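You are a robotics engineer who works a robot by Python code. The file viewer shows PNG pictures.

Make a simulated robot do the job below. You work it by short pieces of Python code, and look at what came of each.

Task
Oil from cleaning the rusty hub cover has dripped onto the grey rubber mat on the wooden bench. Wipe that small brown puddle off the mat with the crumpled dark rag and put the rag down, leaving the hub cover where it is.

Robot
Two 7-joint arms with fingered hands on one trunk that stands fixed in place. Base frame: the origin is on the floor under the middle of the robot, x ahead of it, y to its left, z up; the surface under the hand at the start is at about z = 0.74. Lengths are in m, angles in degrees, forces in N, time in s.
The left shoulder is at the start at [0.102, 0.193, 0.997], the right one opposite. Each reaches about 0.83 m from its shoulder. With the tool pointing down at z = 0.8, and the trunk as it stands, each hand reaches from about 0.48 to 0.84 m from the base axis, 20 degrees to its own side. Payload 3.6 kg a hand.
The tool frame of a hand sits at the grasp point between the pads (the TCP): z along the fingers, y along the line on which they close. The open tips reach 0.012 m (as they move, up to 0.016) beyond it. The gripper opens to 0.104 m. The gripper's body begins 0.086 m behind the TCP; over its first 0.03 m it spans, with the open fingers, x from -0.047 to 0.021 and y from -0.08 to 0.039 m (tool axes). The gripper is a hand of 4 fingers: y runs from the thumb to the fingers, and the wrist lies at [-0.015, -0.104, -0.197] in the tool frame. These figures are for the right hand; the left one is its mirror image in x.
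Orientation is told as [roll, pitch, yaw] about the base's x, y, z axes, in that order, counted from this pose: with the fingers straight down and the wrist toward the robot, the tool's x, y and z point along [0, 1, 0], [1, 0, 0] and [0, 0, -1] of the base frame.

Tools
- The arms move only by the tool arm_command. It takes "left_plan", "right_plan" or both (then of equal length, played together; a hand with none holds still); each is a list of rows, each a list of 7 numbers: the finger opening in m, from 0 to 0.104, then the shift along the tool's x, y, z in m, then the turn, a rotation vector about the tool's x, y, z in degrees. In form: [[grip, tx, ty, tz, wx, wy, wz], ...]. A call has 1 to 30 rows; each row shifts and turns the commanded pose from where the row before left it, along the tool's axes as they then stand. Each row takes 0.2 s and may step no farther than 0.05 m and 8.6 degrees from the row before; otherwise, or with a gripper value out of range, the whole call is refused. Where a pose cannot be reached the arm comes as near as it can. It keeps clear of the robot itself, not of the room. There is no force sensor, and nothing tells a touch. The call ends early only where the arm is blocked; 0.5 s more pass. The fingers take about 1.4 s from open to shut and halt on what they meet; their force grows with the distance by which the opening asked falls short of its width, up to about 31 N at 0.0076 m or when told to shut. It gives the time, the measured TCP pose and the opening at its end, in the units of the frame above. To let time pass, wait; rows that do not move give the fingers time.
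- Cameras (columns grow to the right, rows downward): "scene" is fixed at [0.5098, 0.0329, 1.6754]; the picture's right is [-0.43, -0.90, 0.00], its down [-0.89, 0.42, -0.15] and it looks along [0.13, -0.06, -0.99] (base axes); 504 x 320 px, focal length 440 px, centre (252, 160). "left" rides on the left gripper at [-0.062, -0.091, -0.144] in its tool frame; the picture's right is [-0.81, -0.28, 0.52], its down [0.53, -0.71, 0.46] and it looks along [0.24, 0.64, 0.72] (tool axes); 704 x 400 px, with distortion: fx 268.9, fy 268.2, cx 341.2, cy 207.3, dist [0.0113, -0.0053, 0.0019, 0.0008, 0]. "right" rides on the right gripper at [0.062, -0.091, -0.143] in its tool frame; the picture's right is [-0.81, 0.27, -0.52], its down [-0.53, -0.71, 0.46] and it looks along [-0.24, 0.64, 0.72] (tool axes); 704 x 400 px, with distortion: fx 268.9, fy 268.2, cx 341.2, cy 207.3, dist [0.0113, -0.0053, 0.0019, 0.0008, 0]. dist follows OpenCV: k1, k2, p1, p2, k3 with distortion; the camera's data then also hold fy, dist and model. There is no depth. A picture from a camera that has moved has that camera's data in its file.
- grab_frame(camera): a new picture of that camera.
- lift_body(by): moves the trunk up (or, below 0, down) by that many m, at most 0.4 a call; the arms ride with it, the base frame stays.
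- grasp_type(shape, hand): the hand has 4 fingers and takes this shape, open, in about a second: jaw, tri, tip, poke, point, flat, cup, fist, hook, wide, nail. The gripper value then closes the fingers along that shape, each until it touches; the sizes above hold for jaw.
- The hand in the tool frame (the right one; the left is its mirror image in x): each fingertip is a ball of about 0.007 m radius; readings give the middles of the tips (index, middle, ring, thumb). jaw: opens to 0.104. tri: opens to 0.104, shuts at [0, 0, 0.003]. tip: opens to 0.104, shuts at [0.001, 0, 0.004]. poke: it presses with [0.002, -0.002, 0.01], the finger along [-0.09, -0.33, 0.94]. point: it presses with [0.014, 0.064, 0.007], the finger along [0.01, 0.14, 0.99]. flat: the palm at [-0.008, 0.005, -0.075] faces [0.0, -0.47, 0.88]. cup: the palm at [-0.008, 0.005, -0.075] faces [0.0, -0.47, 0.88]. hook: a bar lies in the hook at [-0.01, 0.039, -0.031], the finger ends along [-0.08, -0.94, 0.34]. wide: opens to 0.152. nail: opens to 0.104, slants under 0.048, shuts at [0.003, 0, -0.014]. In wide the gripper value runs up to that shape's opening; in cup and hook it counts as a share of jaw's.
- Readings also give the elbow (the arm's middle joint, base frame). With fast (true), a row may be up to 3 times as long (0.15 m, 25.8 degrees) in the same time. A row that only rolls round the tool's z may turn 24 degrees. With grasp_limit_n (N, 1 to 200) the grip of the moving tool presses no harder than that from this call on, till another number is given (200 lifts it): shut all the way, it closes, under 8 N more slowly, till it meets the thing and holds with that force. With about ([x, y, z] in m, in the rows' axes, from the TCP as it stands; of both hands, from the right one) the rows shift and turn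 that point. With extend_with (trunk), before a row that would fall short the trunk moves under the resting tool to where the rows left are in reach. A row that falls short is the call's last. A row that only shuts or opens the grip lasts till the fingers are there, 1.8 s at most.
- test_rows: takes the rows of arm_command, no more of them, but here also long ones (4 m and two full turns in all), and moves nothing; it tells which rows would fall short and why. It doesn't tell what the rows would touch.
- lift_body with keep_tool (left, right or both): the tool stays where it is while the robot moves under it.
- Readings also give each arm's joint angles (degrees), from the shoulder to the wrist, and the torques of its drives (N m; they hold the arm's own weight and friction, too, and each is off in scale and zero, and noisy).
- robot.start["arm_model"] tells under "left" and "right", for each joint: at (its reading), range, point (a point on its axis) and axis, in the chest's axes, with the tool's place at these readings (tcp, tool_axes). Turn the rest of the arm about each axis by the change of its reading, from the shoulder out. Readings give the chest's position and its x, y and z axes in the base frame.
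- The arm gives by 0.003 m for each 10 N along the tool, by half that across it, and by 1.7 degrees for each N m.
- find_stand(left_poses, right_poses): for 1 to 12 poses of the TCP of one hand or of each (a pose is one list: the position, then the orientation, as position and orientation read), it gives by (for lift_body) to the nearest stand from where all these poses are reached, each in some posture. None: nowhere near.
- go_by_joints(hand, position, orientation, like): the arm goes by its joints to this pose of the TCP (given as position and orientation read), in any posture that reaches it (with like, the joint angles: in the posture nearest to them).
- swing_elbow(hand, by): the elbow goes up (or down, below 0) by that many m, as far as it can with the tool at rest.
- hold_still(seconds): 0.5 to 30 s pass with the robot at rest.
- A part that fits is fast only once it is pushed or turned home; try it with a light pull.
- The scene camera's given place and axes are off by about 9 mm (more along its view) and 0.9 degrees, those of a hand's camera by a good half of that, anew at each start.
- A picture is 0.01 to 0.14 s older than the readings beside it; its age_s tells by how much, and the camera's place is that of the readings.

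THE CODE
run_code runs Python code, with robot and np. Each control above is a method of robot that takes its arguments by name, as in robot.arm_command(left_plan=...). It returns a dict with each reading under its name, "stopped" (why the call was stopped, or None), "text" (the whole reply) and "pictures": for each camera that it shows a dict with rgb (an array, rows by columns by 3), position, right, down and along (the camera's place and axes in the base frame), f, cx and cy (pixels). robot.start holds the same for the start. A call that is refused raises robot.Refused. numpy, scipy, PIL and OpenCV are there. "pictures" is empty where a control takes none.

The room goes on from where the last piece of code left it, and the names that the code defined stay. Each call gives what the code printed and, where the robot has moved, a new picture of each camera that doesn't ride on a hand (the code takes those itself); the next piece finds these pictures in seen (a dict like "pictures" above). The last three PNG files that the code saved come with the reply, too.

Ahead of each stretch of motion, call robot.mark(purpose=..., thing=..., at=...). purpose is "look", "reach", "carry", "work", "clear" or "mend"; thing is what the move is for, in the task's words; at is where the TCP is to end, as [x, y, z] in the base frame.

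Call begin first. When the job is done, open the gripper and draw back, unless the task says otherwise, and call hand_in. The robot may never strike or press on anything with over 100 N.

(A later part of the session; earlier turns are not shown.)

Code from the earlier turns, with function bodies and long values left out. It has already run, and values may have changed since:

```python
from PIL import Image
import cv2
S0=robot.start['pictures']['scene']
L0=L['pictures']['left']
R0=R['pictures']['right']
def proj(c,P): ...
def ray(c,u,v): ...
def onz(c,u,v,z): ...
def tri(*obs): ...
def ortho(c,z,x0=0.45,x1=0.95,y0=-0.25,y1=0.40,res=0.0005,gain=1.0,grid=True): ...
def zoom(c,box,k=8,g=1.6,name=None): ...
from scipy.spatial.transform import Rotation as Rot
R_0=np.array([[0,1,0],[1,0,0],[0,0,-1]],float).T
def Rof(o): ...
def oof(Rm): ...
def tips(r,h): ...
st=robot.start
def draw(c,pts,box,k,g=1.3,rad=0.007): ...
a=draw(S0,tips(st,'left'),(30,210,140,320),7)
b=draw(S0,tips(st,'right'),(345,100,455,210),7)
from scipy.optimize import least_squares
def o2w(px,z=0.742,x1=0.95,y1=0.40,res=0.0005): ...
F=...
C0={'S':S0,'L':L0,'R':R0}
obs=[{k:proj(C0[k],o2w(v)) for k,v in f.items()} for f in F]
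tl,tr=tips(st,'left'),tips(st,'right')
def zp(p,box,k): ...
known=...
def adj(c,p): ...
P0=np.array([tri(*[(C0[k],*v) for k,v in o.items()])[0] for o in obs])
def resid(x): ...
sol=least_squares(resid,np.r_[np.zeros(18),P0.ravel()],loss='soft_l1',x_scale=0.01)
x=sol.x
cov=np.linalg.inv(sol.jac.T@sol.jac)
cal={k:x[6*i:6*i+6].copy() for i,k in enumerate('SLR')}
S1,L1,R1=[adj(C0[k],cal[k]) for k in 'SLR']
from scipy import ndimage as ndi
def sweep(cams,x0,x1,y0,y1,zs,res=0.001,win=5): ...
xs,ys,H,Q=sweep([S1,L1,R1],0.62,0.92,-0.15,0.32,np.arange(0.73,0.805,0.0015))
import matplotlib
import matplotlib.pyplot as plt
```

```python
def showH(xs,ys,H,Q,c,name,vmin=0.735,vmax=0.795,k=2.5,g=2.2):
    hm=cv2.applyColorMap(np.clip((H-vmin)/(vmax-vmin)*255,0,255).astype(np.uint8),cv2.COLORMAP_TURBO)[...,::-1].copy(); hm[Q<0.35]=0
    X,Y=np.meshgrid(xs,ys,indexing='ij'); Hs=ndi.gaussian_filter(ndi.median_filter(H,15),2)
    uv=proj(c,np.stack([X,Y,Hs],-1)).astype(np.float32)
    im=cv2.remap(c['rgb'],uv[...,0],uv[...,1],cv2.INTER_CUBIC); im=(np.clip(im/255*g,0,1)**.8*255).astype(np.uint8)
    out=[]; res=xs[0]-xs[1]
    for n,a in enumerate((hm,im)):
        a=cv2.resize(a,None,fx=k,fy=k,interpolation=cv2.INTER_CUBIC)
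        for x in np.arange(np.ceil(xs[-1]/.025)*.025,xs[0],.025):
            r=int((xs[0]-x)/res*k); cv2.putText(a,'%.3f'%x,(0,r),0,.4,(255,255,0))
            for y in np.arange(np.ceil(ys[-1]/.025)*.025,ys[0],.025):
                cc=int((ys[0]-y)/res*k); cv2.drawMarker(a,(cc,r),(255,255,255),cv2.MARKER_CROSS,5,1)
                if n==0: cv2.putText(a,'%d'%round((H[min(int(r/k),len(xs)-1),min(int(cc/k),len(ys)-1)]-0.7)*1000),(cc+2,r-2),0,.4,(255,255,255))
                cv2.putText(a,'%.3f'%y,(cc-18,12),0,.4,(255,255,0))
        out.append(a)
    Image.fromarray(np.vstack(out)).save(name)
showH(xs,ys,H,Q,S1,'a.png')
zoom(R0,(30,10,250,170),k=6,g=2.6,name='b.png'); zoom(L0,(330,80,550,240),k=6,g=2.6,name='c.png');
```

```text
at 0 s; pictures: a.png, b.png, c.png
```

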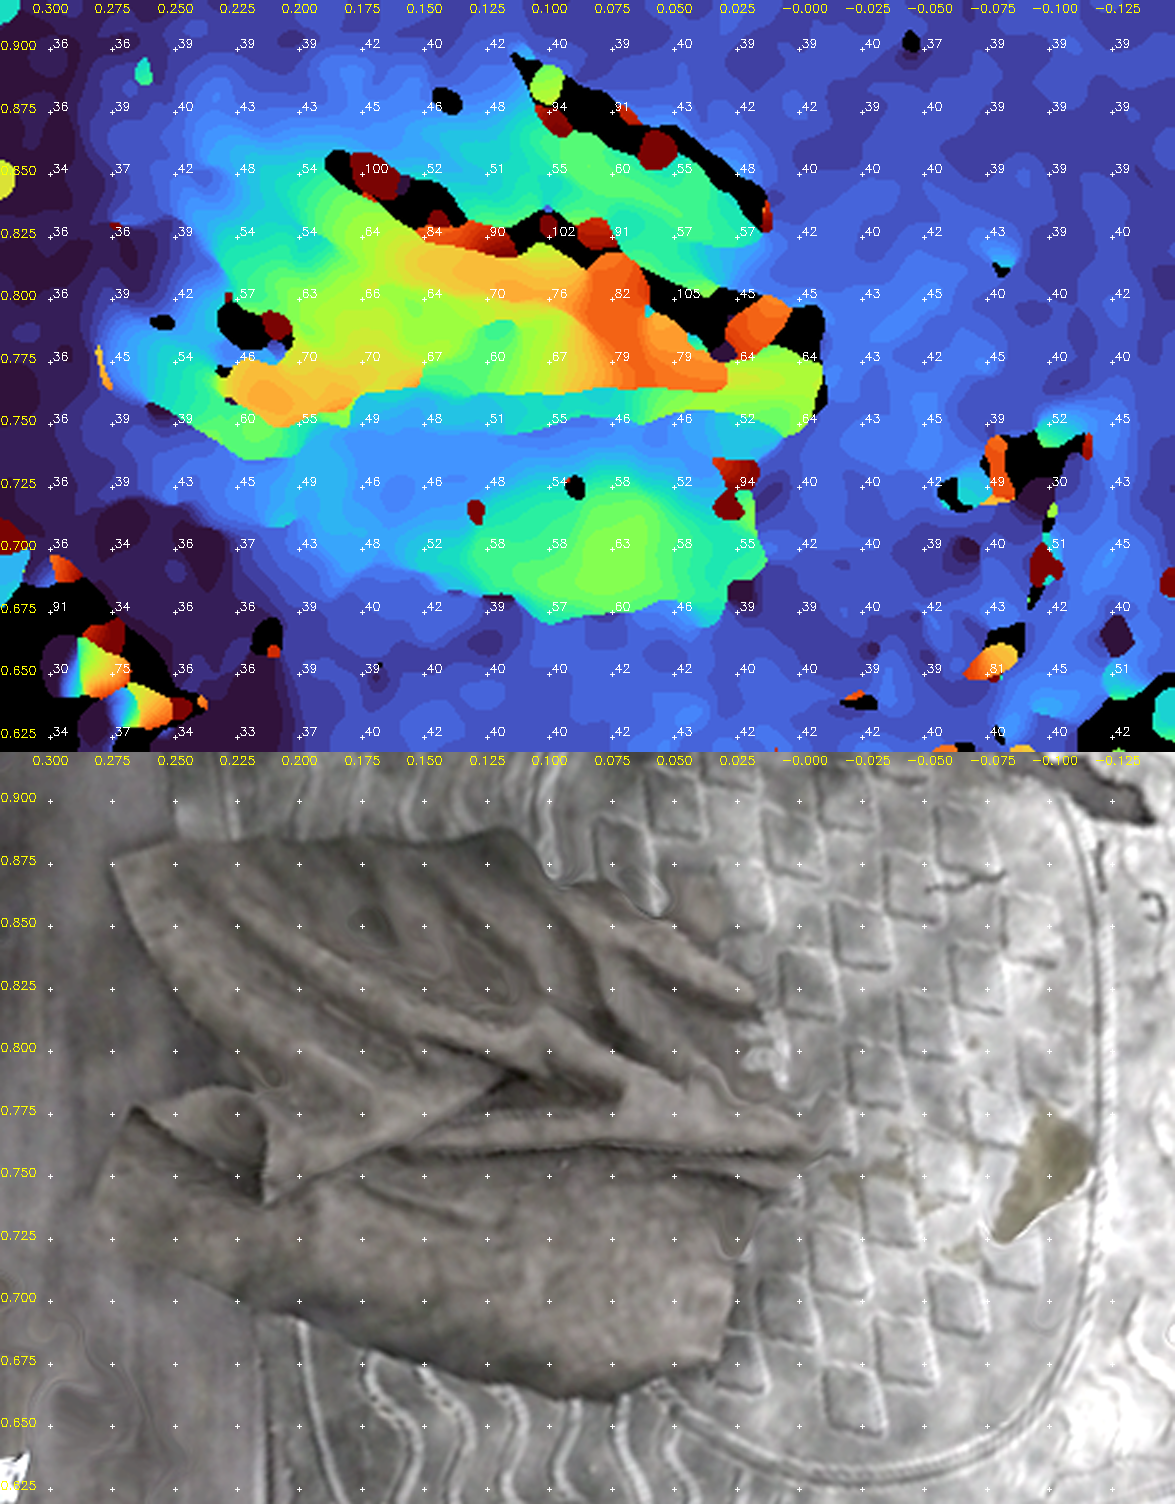

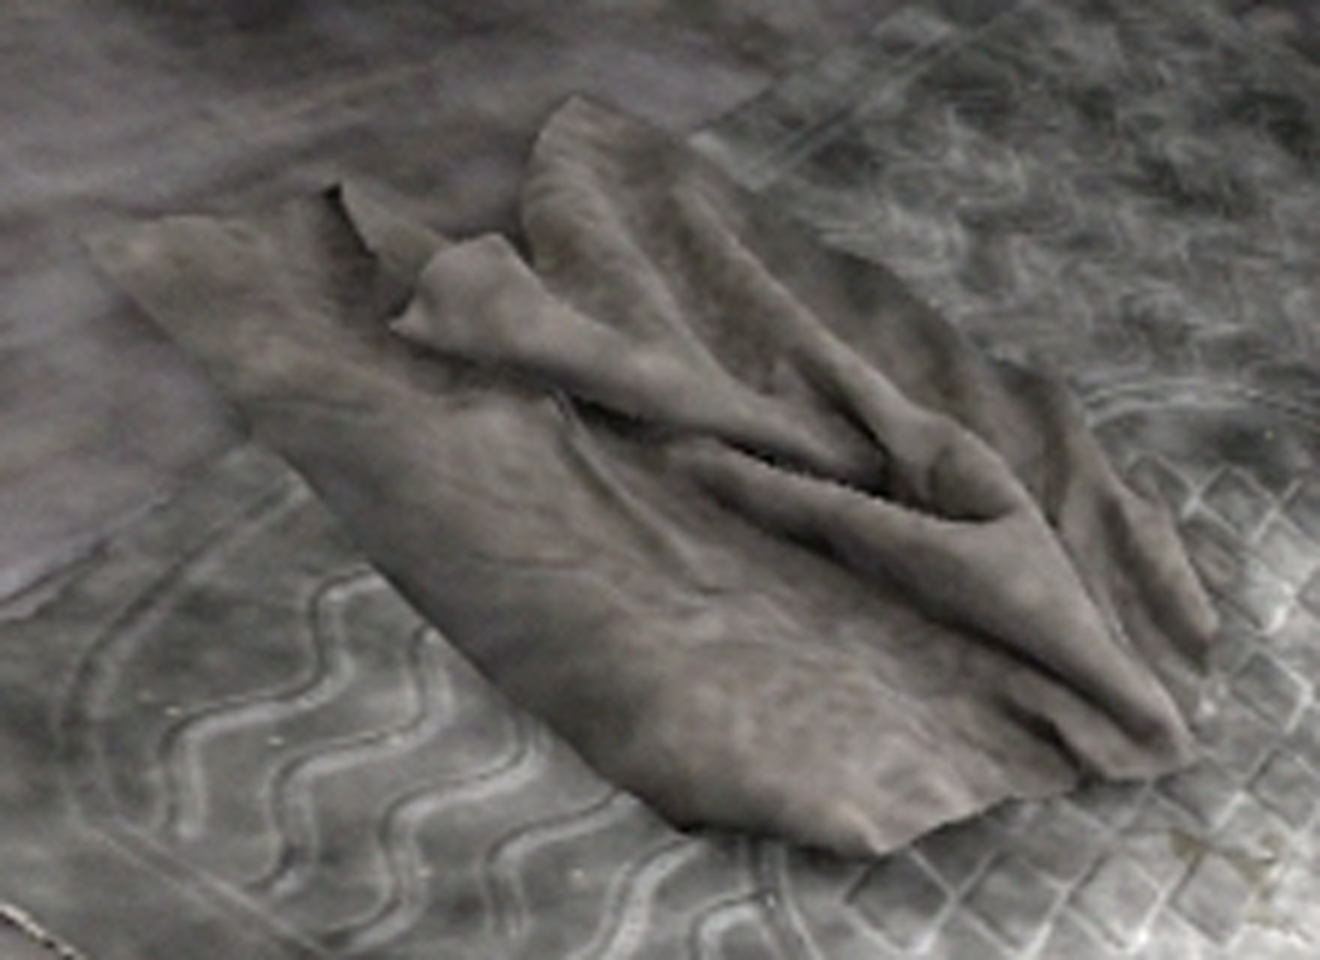

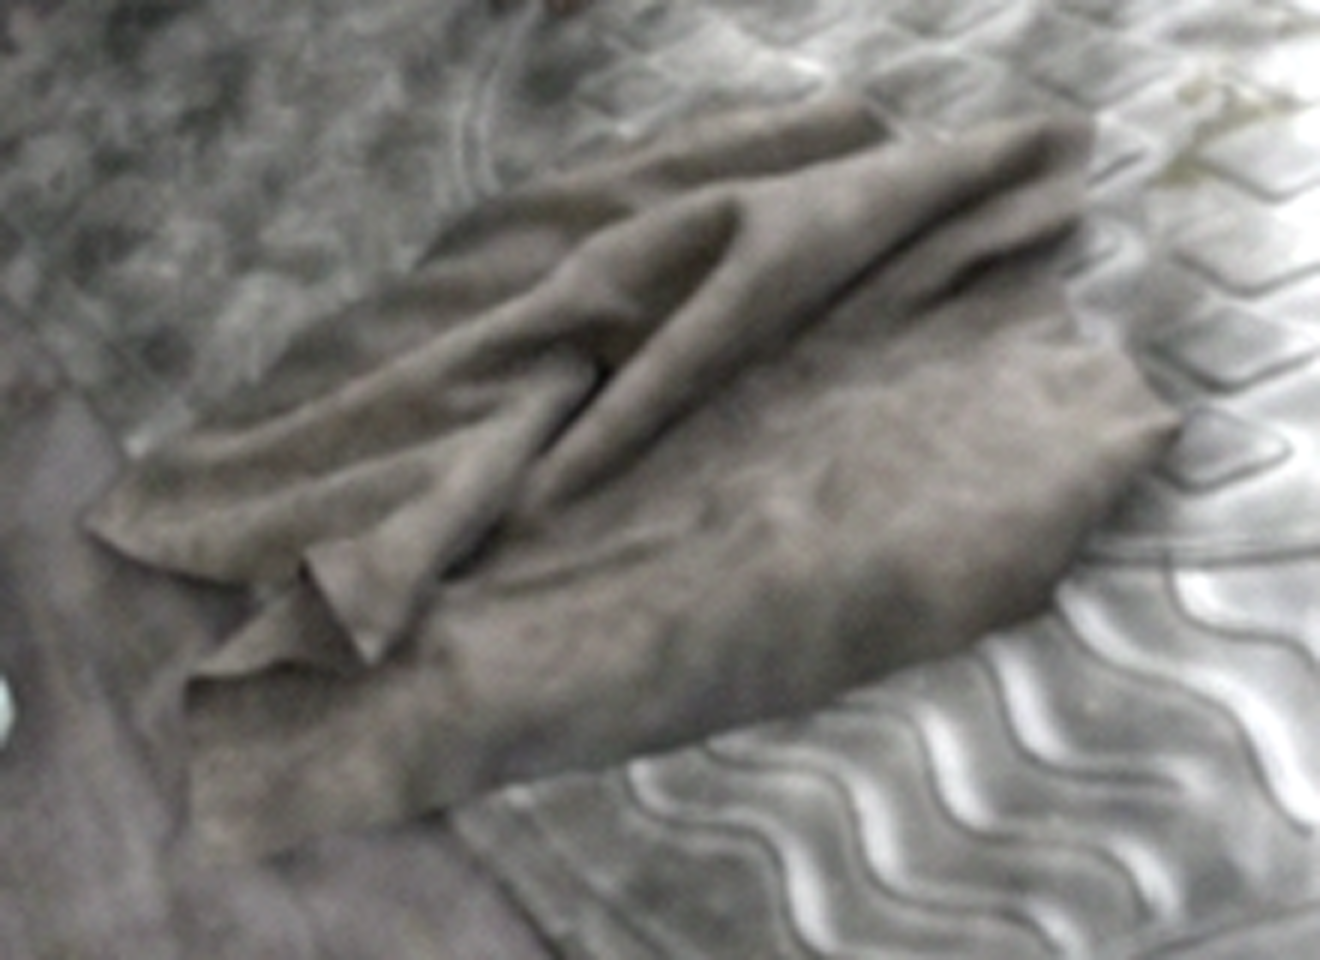

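```python
def rows_for(p0,R0_,wps,grip0,step=0.04,ang=7.5):
    """wps: list of (pos, R, grip, n or None) -> rows"""
    rows=[];p=np.array(p0,float);Rm=R0_.copy();g=grip0
    for w in wps:
        q,Rq,gq=np.array(w[0],float),w[1],w[2]
        rv=Rot.from_matrix(Rm.T@Rq).as_rotvec()
        n=w[3] if len(w)>3 and w[3] else max(1,int(np.ceil(max(np.linalg.norm(q-p)/step,np.degrees(np.linalg.norm(rv))/ang))))
        d=(q-p)/n
        for i in range(n):
            rows.append([float(g+(gq-g)*(i+1)/n),*map(float,Rm.T@d),*map(float,np.degrees(rv/n))])
            Rm=Rm@Rot.from_rotvec(rv/n).as_matrix()
        p=q;g=gq
    return rows
for hand,yaws in (('left',(0,-10,-20)),('right',(0,10,20))):
  for yaw in yaws:
    for pitch in (0,-10):
        o=[0,pitch,yaw]
        poses=[[0.79,0.075,0.755]+o,[0.79,0.075,0.83]+o,[0.80,-0.11,0.755]+o,[0.72,-0.11,0.755]+o]
        try:
            r=robot.find_stand(**{hand+'_poses':poses}); print(hand,yaw,pitch,r['text'])
        except robot.Refused as e: print(e)
print(Rof([0,-10,0]))
```

```text
left 0 0 by: None
left 0 -10 by: None
left -10 0 by: None
left -10 -10 by: None
left -20 0 by: None
left -20 -10 by: None
right 0 0 by: None
right 0 -10 by: None
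right 10 0 by: None
right 10 -10 by: None
right 20 0 by: None
right 20 -10 by: None
[[ 0.      0.9848  0.1736]
 [ 1.      0.      0.    ]
 [ 0.      0.1736 -0.9848]]
at 0 s; pictures: scene
```

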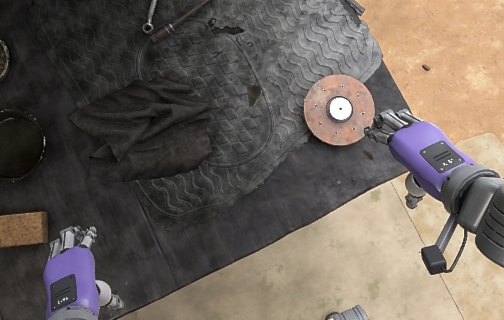

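```python
PP=[[0.79,0.075,0.755],[0.76,-0.06,0.755],[0.755,-0.11,0.755],[0.80,-0.07,0.755],[0.72,-0.11,0.755]]
for hand,yaws in (('left',(0,-20,-35)),('right',(0,20,35))):
  for yaw in yaws:
    for pitch in (0,-10,-20):
        out=[]
        for p in PP:
            r=robot.find_stand(**{hand+'_poses':[p+[0,pitch,yaw]]}); out.append(r['text'])
        print(hand,yaw,pitch,out)
```

```text
left 0 0 ['by: -0.2', 'by: None', 'by: None', 'by: None', 'by: -0.1']
left 0 -10 ['by: -0.2', 'by: -0.2', 'by: -0.2', 'by: None', 'by: -0.2']
left 0 -20 ['by: -0.2', 'by: -0.2', 'by: -0.2', 'by: -0.2', 'by: -0.2']
left -20 0 ['by: -0.2', 'by: -0.2', 'by: None', 'by: None', 'by: -0.1']
left -20 -10 ['by: -0.2', 'by: -0.2', 'by: -0.2', 'by: -0.2', 'by: -0.2']
left -20 -20 ['by: -0.2', 'by: -0.2', 'by: -0.2', 'by: -0.2', 'by: -0.2']
left -35 0 ['by: None', 'by: None', 'by: None', 'by: None', 'by: -0.1']
left -35 -10 ['by: -0.2', 'by: -0.2', 'by: -0.2', 'by: None', 'by: -0.2']
left -35 -20 ['by: -0.2', 'by: -0.2', 'by: -0.2', 'by: -0.2', 'by: -0.2']
right 0 0 ['by: None', 'by: -0.2', 'by: -0.2', 'by: -0.2', 'by: -0.1']
right 0 -10 ['by: -0.2', 'by: -0.2', 'by: -0.2', 'by: -0.2', 'by: -0.1']
right 0 -20 ['by: -0.2', 'by: -0.1', 'by: -0.1', 'by: -0.2', 'by: 0.0']
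right 20 0 ['by: None', 'by: -0.2', 'by: -0.2', 'by: None', 'by: -0.1']
right 20 -10 ['by: -0.2', 'by: -0.2', 'by: -0.2', 'by: -0.2', 'by: -0.1']
right 20 -20 ['by: -0.2', 'by: -0.1', 'by: -0.1', 'by: -0.2', 'by: 0.0']
right 35 0 ['by: None', 'by: -0.2', 'by: -0.2', 'by: None', 'by: -0.1']
right 35 -10 ['by: None', 'by: -0.2', 'by: -0.2', 'by: -0.2', 'by: -0.1']
right 35 -20 ['by: -0.2', 'by: -0.2', 'by: -0.2', 'by: -0.2', 'by: -0.1']
at 0 s; pictures: scene
```

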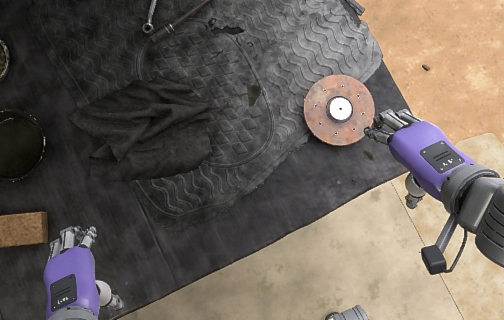

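```python
def trypath(hand,r,wps,g0=0.104):
    rows=rows_for(r[hand+'_position'],Rof(r[hand+'_orientation']),[(p,Rof(o),0.1,1) for p,o in wps],g0)
    try: return robot.test_rows(**{hand+'_plan':rows})['text']
    except robot.Refused as e: return 'REF '+str(e)
for hand,yaw in (('left',-10),('right',10)):
  for pitch in (0,-10,-20,-30):
    o=[0,pitch,yaw]
    print(hand,o,trypath(hand,st,[([0.775,0.075,0.85],o),([0.79,0.075,0.755],o),([0.76,-0.06,0.755],o),([0.755,-0.11,0.755],o),([0.80,-0.07,0.755],o)]))
    print()
```

```text
left [0, 0, -10] left hand would fall short: row 4, 5 (row 4: the arm is stretched; short by 0.042 m and 0.0 degrees; no clear posture reaches the last pose from here; with extend_with the robot looks for a place from which the rows are in reach)
left fingertips at the last pose, as now bent (base frame): [[0.857, -0.086, 0.751], [0.861, -0.07, 0.75], [0.865, -0.053, 0.754], [0.743, -0.06, 0.752]]

left [0, -10, -10] left hand would fall short: row 5 (row 5: the arm is stretched; short by 0.022 m and 0.0 degrees; the last pose is in reach with the trunk moved by -0.05 m; with extend_with the robot looks for a place from which the rows are in reach)
left fingertips at the last pose, as now bent (base frame): [[0.857, -0.086, 0.761], [0.861, -0.07, 0.761], [0.864, -0.053, 0.765], [0.744, -0.06, 0.742]]

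left [0, -20, -10] every row is in reach
left fingertips at the last pose, as now bent (base frame): [[0.854, -0.086, 0.771], [0.859, -0.069, 0.771], [0.861, -0.052, 0.775], [0.747, -0.061, 0.732]]

left [0, -30, -10] every row is in reach
left fingertips at the last pose, as now bent (base frame): [[0.851, -0.085, 0.781], [0.855, -0.069, 0.78], [0.857, -0.052, 0.784], [0.752, -0.061, 0.723]]

right [0, 0, 10] right hand would fall short: row 1, 2, 3, 5 (row 1: the arm is stretched; short by 0.021 m and 0.0 degrees; the last pose is in reach with the trunk moved by -0.05 m; with extend_with the robot looks for a place from which the rows are in reach)
right fingertips at the last pose, as now bent (base frame): [[0.856, -0.056, 0.752], [0.86, -0.072, 0.751], [0.863, -0.089, 0.755], [0.742, -0.082, 0.753]]

right [0, -10, 10] every row is in reach
right fingertips at the last pose, as now bent (base frame): [[0.856, -0.056, 0.762], [0.86, -0.072, 0.761], [0.862, -0.089, 0.765], [0.743, -0.082, 0.742]]

right [0, -20, 10] every row is in reach
right fingertips at the last pose, as now bent (base frame): [[0.853, -0.056, 0.772], [0.858, -0.073, 0.771], [0.859, -0.09, 0.775], [0.746, -0.081, 0.733]]

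right [0, -30, 10] right hand would fall short: row 3, 4, 5 (row 3: joint 5 at its end (1 is at the shoulder); short by 0.036 m and 0.0 degrees; another posture of the arm reaches the last pose; with extend_with the robot looks for a place from which the rows are in reach)
right fingertips at the last pose, as now bent (base frame): [[0.85, -0.057, 0.781], [0.854, -0.073, 0.781], [0.855, -0.091, 0.784], [0.75, -0.08, 0.723]]
at 0 s; pictures: scene
```

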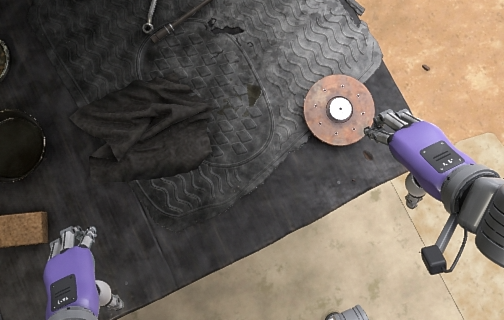

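```python
for yaw in (-5,0,5,10):
  for pitch in (-5,-8,-11):
    o=[0,pitch,yaw]; o2=[0,pitch,yaw-10]
    t=trypath('right',st,[([0.765,0.06,0.85],o),([0.785,0.08,0.755],o),([0.76,-0.06,0.755],o2),([0.755,-0.11,0.755],o2),([0.81,-0.05,0.755],o2),([0.785,0.08,0.755],o)])
    print(o,t.split('\n')[0][:170])
xs2,ys2,H2,Q2=sweep([S1,R1],0.70,0.88,0.0,0.20,np.arange(0.73,0.80,0.001),res=0.0005,win=6)
showH(xs2,ys2,H2,Q2,S1,'a.png',k=2)
for y in (0.05,0.065,0.08,0.095,0.11):
    j=np.argmin(abs(ys2-y)); print(y,[(round(xs2[i],3),int(round((H2[i,j]-.7)*1000))) for i in range(40,320,16)][::-1])
```

```text
[0, -5, -5] right hand would fall short: row 2, 5, 6 (row 2: the arm is stretched; short by 0.062 m and 0.0 degrees; the last pose is in reach with the trunk moved by -0.1 m; with ex
[0, -8, -5] right hand would fall short: row 2, 6 (row 2: the arm is stretched; short by 0.036 m and 0.0 degrees; the last pose is in reach with the trunk moved by -0.05 m; with exte
[0, -11, -5] right hand would fall short: row 2, 6 (row 2: the arm would meet the robot's body; short by 0.014 m and 0.0 degrees; the last pose is in reach with the trunk moved by -0.
[0, -5, 0] right hand would fall short: row 2, 5, 6 (row 2: the arm is stretched; short by 0.05 m and 0.0 degrees; the last pose is in reach with the trunk moved by -0.1 m; with ext
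[0, -8, 0] right hand would fall short: row 2, 6 (row 2: joint 2 at its end (1 is at the shoulder); short by 0.023 m and 0.0 degrees; the last pose is in reach with the trunk moved 
[0, -11, 0] every row is in reach
[0, -5, 5] right hand would fall short: row 2, 6 (row 2: the arm is stretched; short by 0.042 m and 0.0 degrees; the last pose is in reach with the trunk moved by -0.05 m; with exte
[0, -8, 5] right hand would fall short: row 2, 6 (row 2: the arm is stretched; short by 0.012 m and 0.0 degrees; the last pose is in reach with the trunk moved by -0.05 m; with exte
[0, -11, 5] every row is in reach
[0, -5, 10] right hand would fall short: row 2, 6 (row 2: the arm is stretched; short by 0.035 m and 0.0 degrees; the last pose is in reach with the trunk moved by -0.05 m; with exte
[0, -8, 10] right hand would fall short: row 2, 6 (row 2: the arm is stretched; short by 0.009 m and 0.0 degrees; the last pose is in reach with the trunk moved by -0.05 m; with exte
[0, -11, 10] every row is in reach
0.05 [(np.float64(0.724), 74), (np.float64(0.732), 47), (np.float64(0.74), 44), (np.float64(0.748), 46), (np.float64(0.756), 62), (np.float64(0.764), 79), (np.float64(0.772), 82), (np.float64(0.78), 78), (np.float64(0.788), 75), (np.float64(0.796), 73), (np.float64(0.804), 68), (np.float64(0.812), 98), (np.float64(0.82), 44), (np.float64(0.828), 50), (np.float64(0.836), 57), (np.float64(0.844), 56), (np.float64(0.852), 54), (np.float64(0.86), 48)]
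0.065 [(np.float64(0.724), 38), (np.float64(0.732), 74), (np.float64(0.74), 76), (np.float64(0.748), 81), (np.float64(0.756), 48), (np.float64(0.764), 58), (np.float64(0.772), 84), (np.float64(0.78), 84), (np.float64(0.788), 80), (np.float64(0.796), 74), (np.float64(0.804), 75), (np.float64(0.812), 100), (np.float64(0.82), 61), (np.float64(0.828), 53), (np.float64(0.836), 58), (np.float64(0.844), 60), (np.float64(0.852), 56), (np.float64(0.86), 55)]
0.08 [(np.float64(0.724), 59), (np.float64(0.732), 56), (np.float64(0.74), 38), (np.float64(0.748), 45), (np.float64(0.756), 52), (np.float64(0.764), 51), (np.float64(0.772), 76), (np.float64(0.78), 78), (np.float64(0.788), 77), (np.float64(0.796), 82), (np.float64(0.804), 79), (np.float64(0.812), 30), (np.float64(0.82), 65), (np.float64(0.828), 84), (np.float64(0.836), 52), (np.float64(0.844), 61), (np.float64(0.852), 60), (np.float64(0.86), 70)]
0.095 [(np.float64(0.724), 86), (np.float64(0.732), 51), (np.float64(0.74), 47), (np.float64(0.748), 46), (np.float64(0.756), 52), (np.float64(0.764), 76), (np.float64(0.772), 73), (np.float64(0.78), 71), (np.float64(0.788), 77), (np.float64(0.796), 75), (np.float64(0.804), 77), (np.float64(0.812), 74), (np.float64(0.82), 30), (np.float64(0.828), 74), (np.float64(0.836), 67), (np.float64(0.844), 65), (np.float64(0.852), 59), (np.float64(0.86), 56)]
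0.11 [(np.float64(0.724), 57), (np.float64(0.732), 48), (np.float64(0.74), 46), (np.float64(0.748), 44), (np.float64(0.756), 92), (np.float64(0.764), 88), (np.float64(0.772), 67), (np.float64(0.78), 67), (np.float64(0.788), 72), (np.float64(0.796), 70), (np.float64(0.804), 76), (np.float64(0.812), 77), (np.float64(0.82), 68), (np.float64(0.828), 65), (np.float64(0.836), 58), (np.float64(0.844), 64), (np.float64(0.852), 52), (np.float64(0.86), 51)]
at 0 s; pictures: scene, a.png
```

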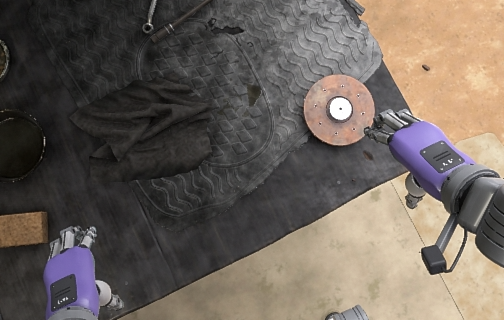

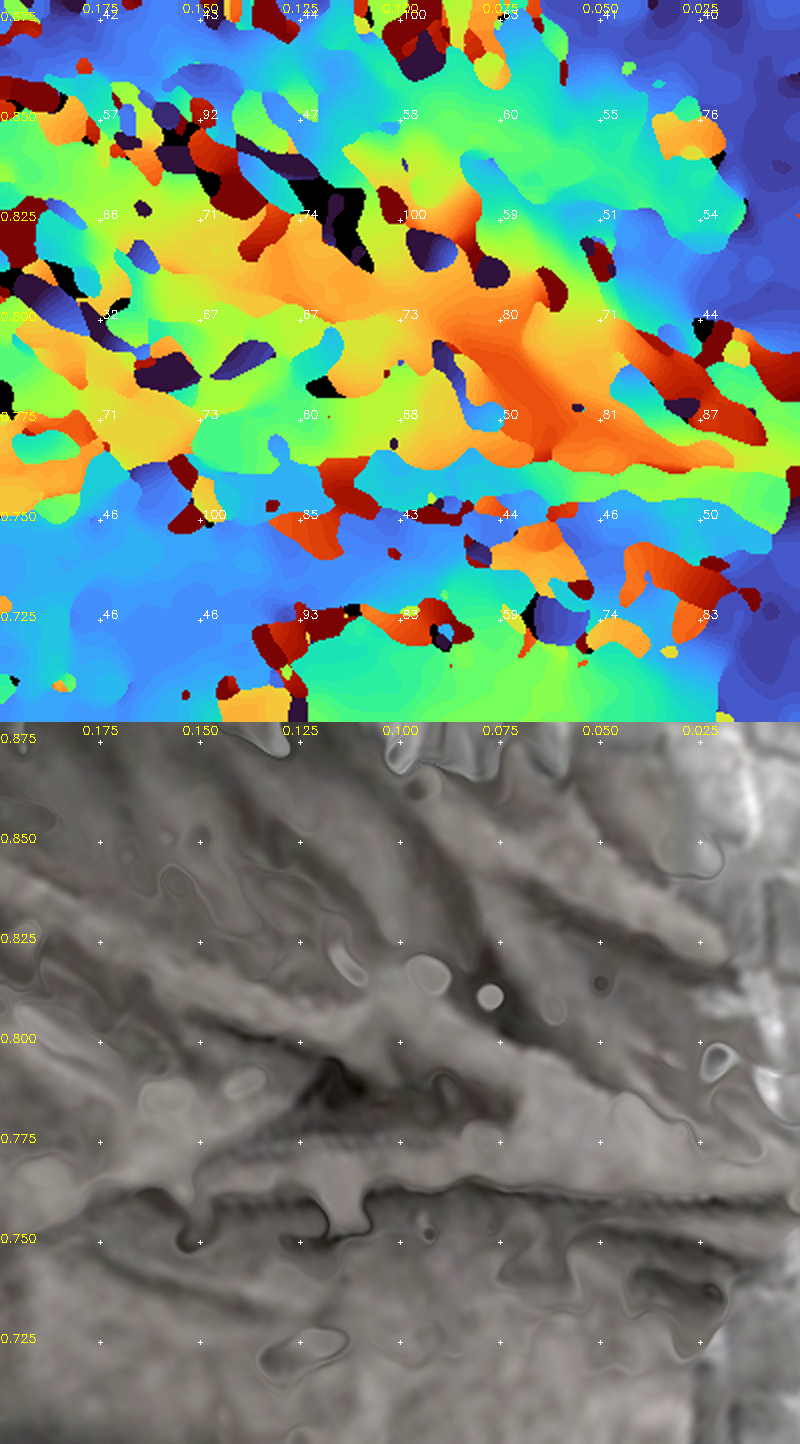

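```python
robot.mark(purpose='reach',thing='crumpled dark rag',at=[0.785,0.075,0.758])
r=robot.lift_body(by=-0.12); print(r['text'])
for yaw in (-10,):
  for pitch in (0,-5,-8):
    o=[0,pitch,yaw]; o2=[0,pitch,yaw-10]
    t=trypath('left',r,[([0.775,0.08,0.83],o),([0.785,0.075,0.755],o),([0.76,-0.06,0.755],o2),([0.755,-0.11,0.755],o2),([0.80,-0.10,0.755],o2),([0.73,-0.09,0.755],o2),([0.785,0.08,0.755],o)])
    print(o,t.split('\n')[0][:250])
def snap(save=True):
    out={}
    for k,n in (('L','left'),('R','right'),('S','scene')):
        c=robot.grab_frame(camera=n)['pictures'][n]; out[k+'raw']=c; out[k]=adj(c,cal[k])
        if save and k!='S': zoom(c,(0,0,704,400),k=2,g=1.6,name=n+'.png')
    return out
V1=snap()
```

```text
clock: 2.0
left_position: [0.5465, 0.254, 0.85]
left_orientation: [0.0, -0.1, 0.0]
left_grip_width: 0.1035
left_shape: jaw
left_fingertips: [[-0.0062, 0.0581, 0.003], [0.0111, 0.0591, 0.0037], [0.0287, 0.0607, -0.0005], [0.0004, -0.0591, 0.0019]]
left_joint angles: [116.4, 51.9, -26.8, 117.7, 67.1, -115.1, 42.5]
left_joint torques: [11.89, 2.38, 4.82, -0.32, -0.51, 0.41, 0.15]
left_elbow: [0.3363, 0.4299, 0.8257]
right_position: [0.495, -0.1946, 0.9081]
right_orientation: [0.0, -0.1, 0.0]
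right_grip_width: 0.1037
right_shape: jaw
right_fingertips: [[0.0062, 0.0582, 0.0033], [-0.0107, 0.0595, 0.0045], [-0.0284, 0.0591, 0.0], [-0.0002, -0.0589, 0.0022]]
right_joint angles: [143.2, 51.8, -47.1, 121.0, -95.7, 115.3, -118.6]
right_joint torques: [12.25, -0.28, 4.91, -1.43, -0.74, -0.54, 0.06]
right_elbow: [0.3412, -0.4263, 0.9175]
trunk travel left (down, up): [-0.105, 0.431]
chest position: [0.1232, -0.0014, 0.8812]
chest axes: [[0.7098, 0.0, -0.7044], [0.0, 1.0, 0.0], [0.7044, 0.0, 0.7098]]
[0, 0, -10] left hand would fall short: row 5 (row 5: the arm is stretched; short by 0.024 m and 0.0 degrees; another posture of the arm reaches the last pose; with extend_with the robot looks for a place from which the rows are in reach)
[0, -5, -10] every row is in reach
[0, -8, -10] every row is in reach
at 2 s; pictures: scene, left.png, right.png
```

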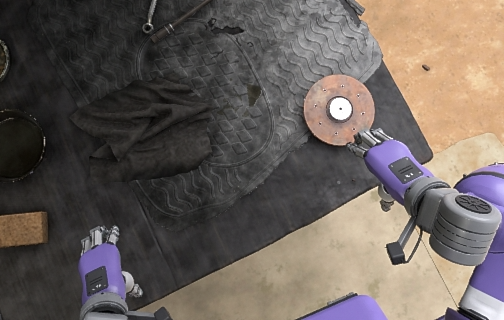

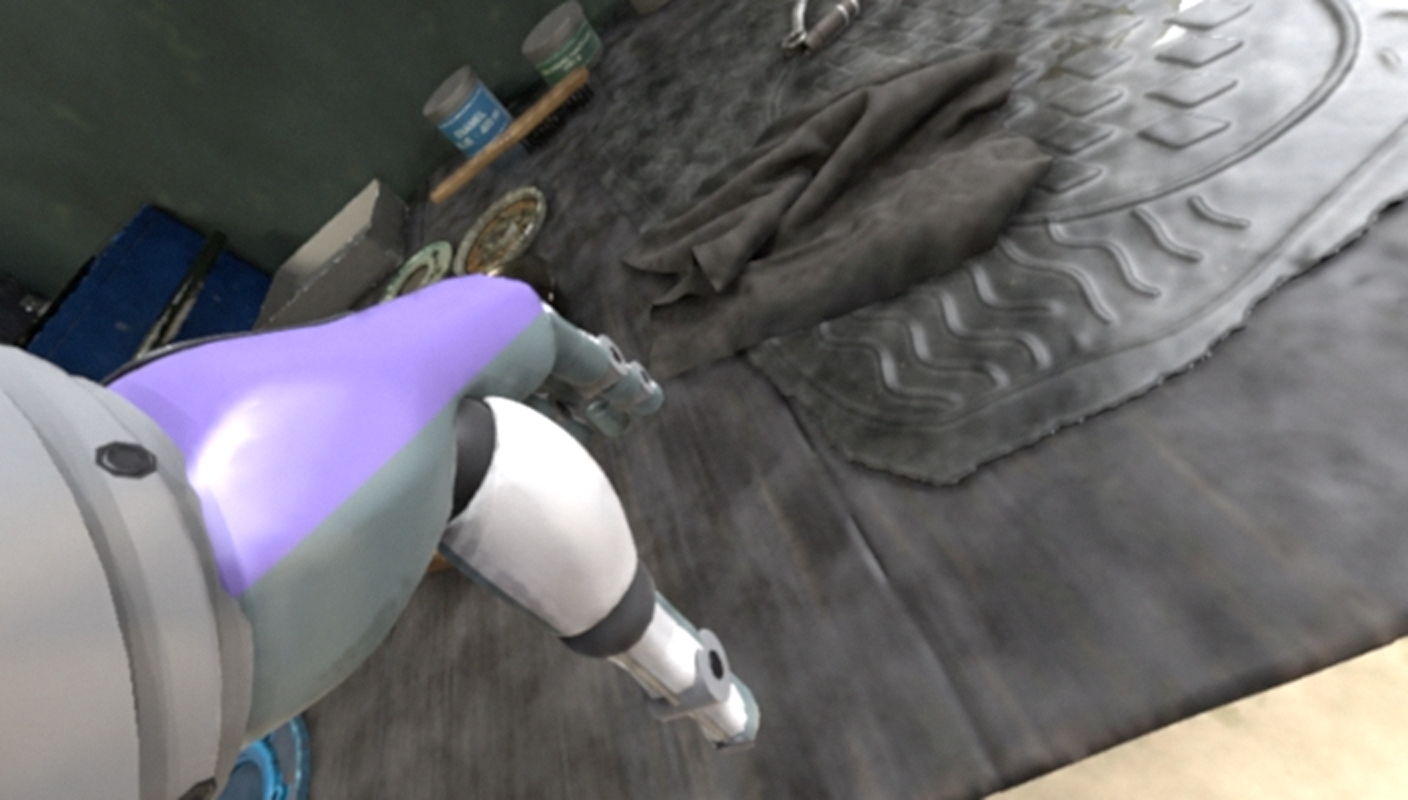

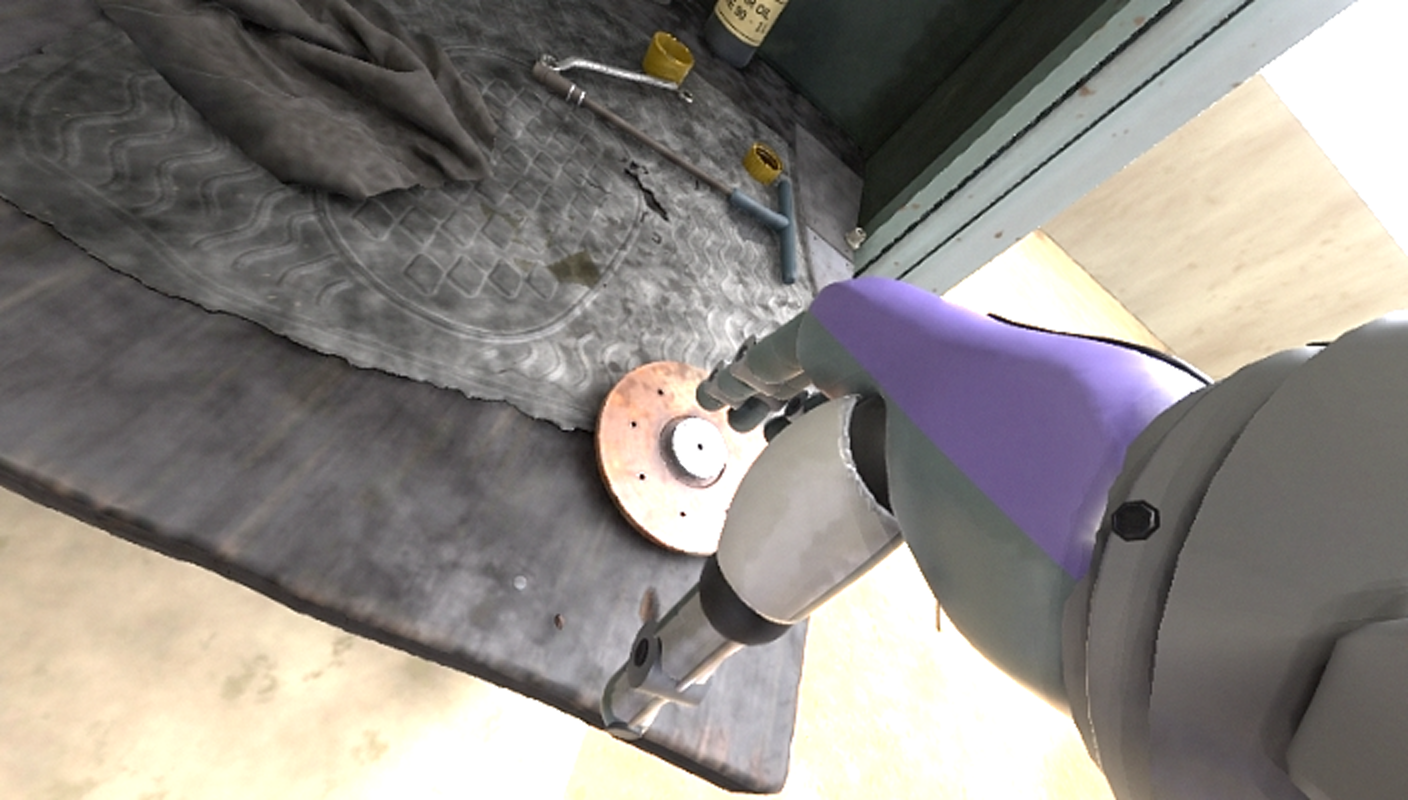

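```python
cmd={'p':np.array(r['left_position']),'R':Rof(r['left_orientation']),'g':0.1035}
def mk(wps):
    return rows_for(cmd['p'],cmd['R'],[(w[0],Rof(w[1]),w[2],w[3] if len(w)>3 else None) for w in wps],cmd['g'])
def go(wps,**kw):
    rows=mk(wps)
    r=robot.arm_command(left_plan=rows,**kw)
    cmd['p']=np.array(wps[-1][0],float);cmd['R']=Rof(wps[-1][1]);cmd['g']=wps[-1][2]
    print('stopped:',r['stopped'])
    for k in ('clock','left_position','left_orientation','left_grip_width','left_fingertips','left_joint angles','left_joint torques','left_elbow','right_position','chest position'): print(k,r.get(k))
    return r
og=[0,-5,-10]
wps=[([0.56,0.244,0.85],[0,-.4,-.6],0.1035,1),([0.74,0.108,0.84],[0,-4.3,-8.5],0.094,6),([0.768,0.087,0.832],[0,-4.8,-9.6],0.091,1),([0.781,0.077,0.82],og,0.09,1)]
print(robot.test_rows(left_plan=mk(wps))['text'])
r=go(wps)
V2=snap()
```

```text
every row is in reach
left fingertips at the last pose, as now bent (base frame): [[0.837, 0.062, 0.82], [0.841, 0.079, 0.819], [0.844, 0.095, 0.823], [0.723, 0.088, 0.811]]
stopped: None
clock 4.3
left_position [0.7797, 0.0781, 0.8204]
left_orientation [0.1, -4.9, -9.7]
left_grip_width 0.0852
left_fingertips [[-0.0063, 0.0384, 0.0068], [0.0113, 0.0457, 0.0046], [0.0269, 0.0524, 0.0003], [-0.0007, -0.0281, 0.005]]
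left_joint angles [135.4, 16.0, -57.7, 59.3, 53.0, -80.2, 26.0]
left_joint torques [19.29, 0.84, 5.54, 2.76, -0.43, 0.82, 0.24]
left_elbow [0.4475, 0.2539, 0.8824]
right_position [0.4944, -0.1941, 0.9086]
chest position [0.1237, -0.0009, 0.8789]
at 4 s; pictures: scene, left.png, right.png
```

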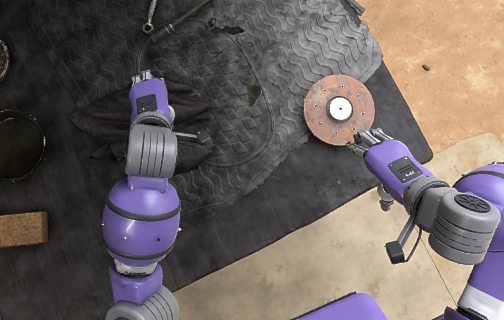

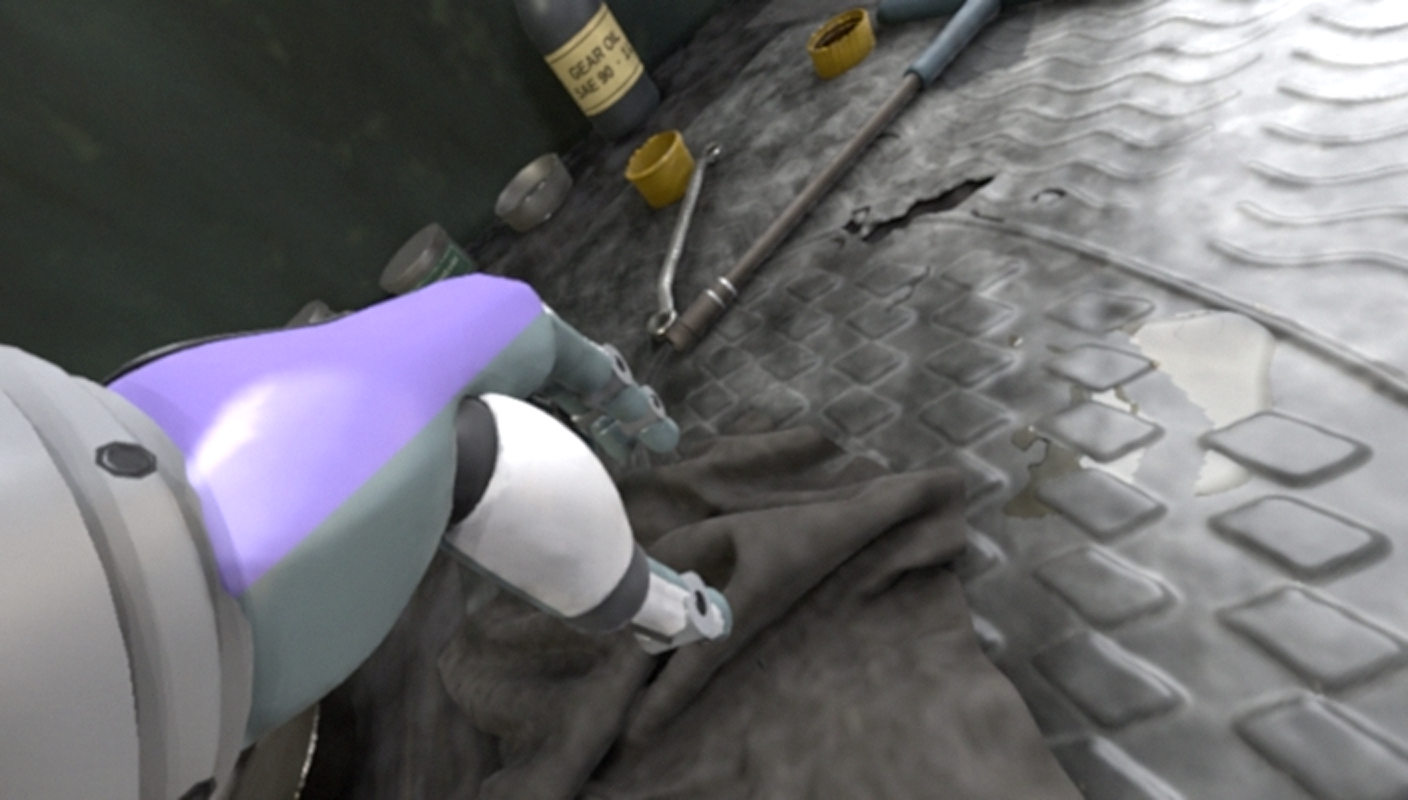

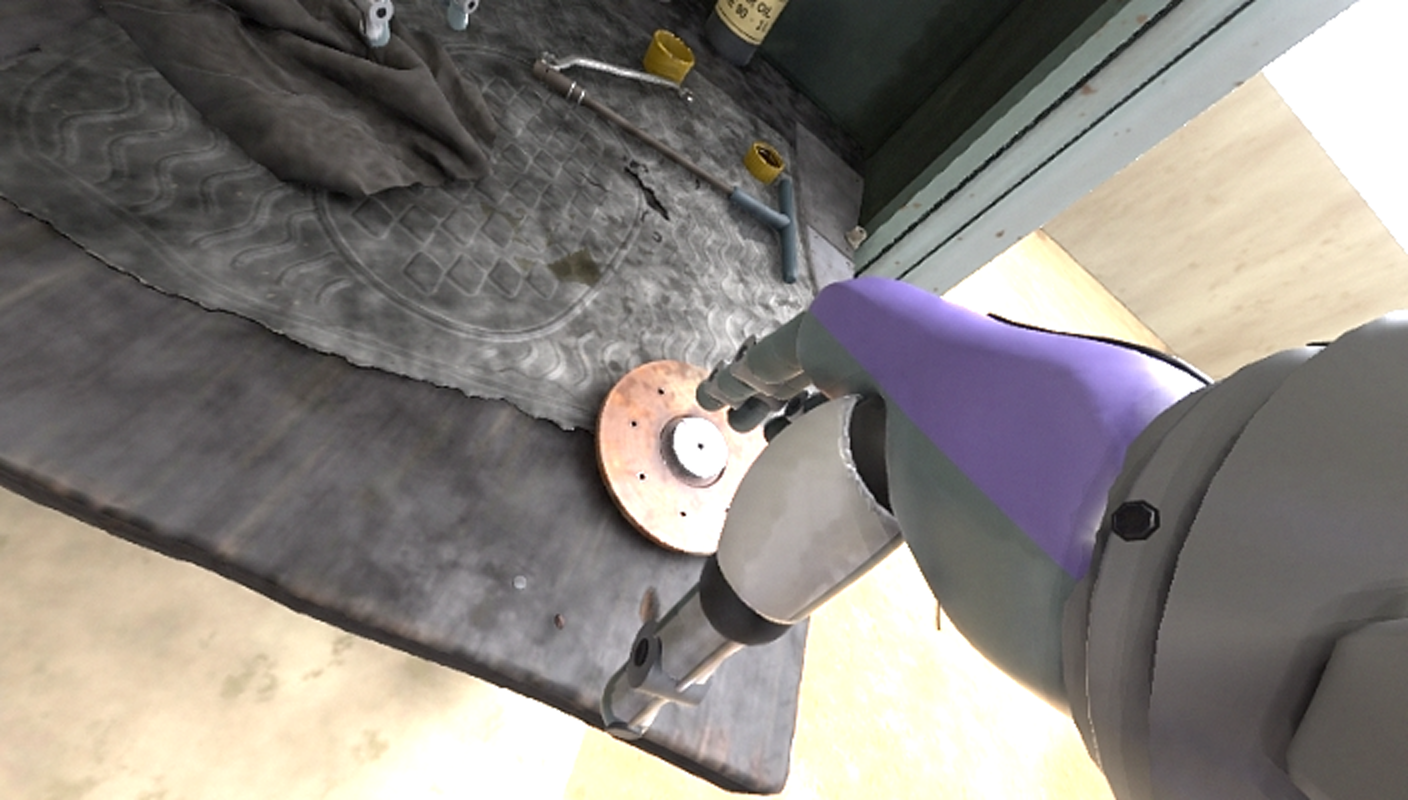

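```python
t=robot.test_rows(left_plan=[[0.09,0,0,0,0,0,0]]); print(t['text'])
print(tips(r,'left'))
c=robot.grab_frame(camera='left')['pictures']['left']; c=adj(c,cal['L'])
a=draw(c,tips(r,'left'),(250,150,500,400),4,g=2); Image.fromarray(a).save('a.png')
Image.fromarray(ortho(c,0.740,x0=0.66,x1=0.86,y0=-0.16,y1=0.06,res=0.0002,gain=1.1)).save('b.png')
xs3,ys3,H3,Q3=sweep([V2['L'],V2['R'],S1,L1],0.66,0.88,-0.14,0.12,np.arange(0.73,0.80,0.001),res=0.001,win=5)
showH(xs3,ys3,H3,Q3,S1,'c.png',k=3)
```

```text
every row is in reach
left fingertips at the last pose, as now bent (base frame): [[0.817, 0.066, 0.815], [0.828, 0.081, 0.818], [0.837, 0.096, 0.823], [0.754, 0.082, 0.811]]
[[0.8169 0.0654 0.8169]
 [0.8269 0.0815 0.8197]
 [0.8357 0.0958 0.8246]
 [0.7524 0.0821 0.813 ]]
at 4 s; pictures: scene, a.png, b.png, c.png
```

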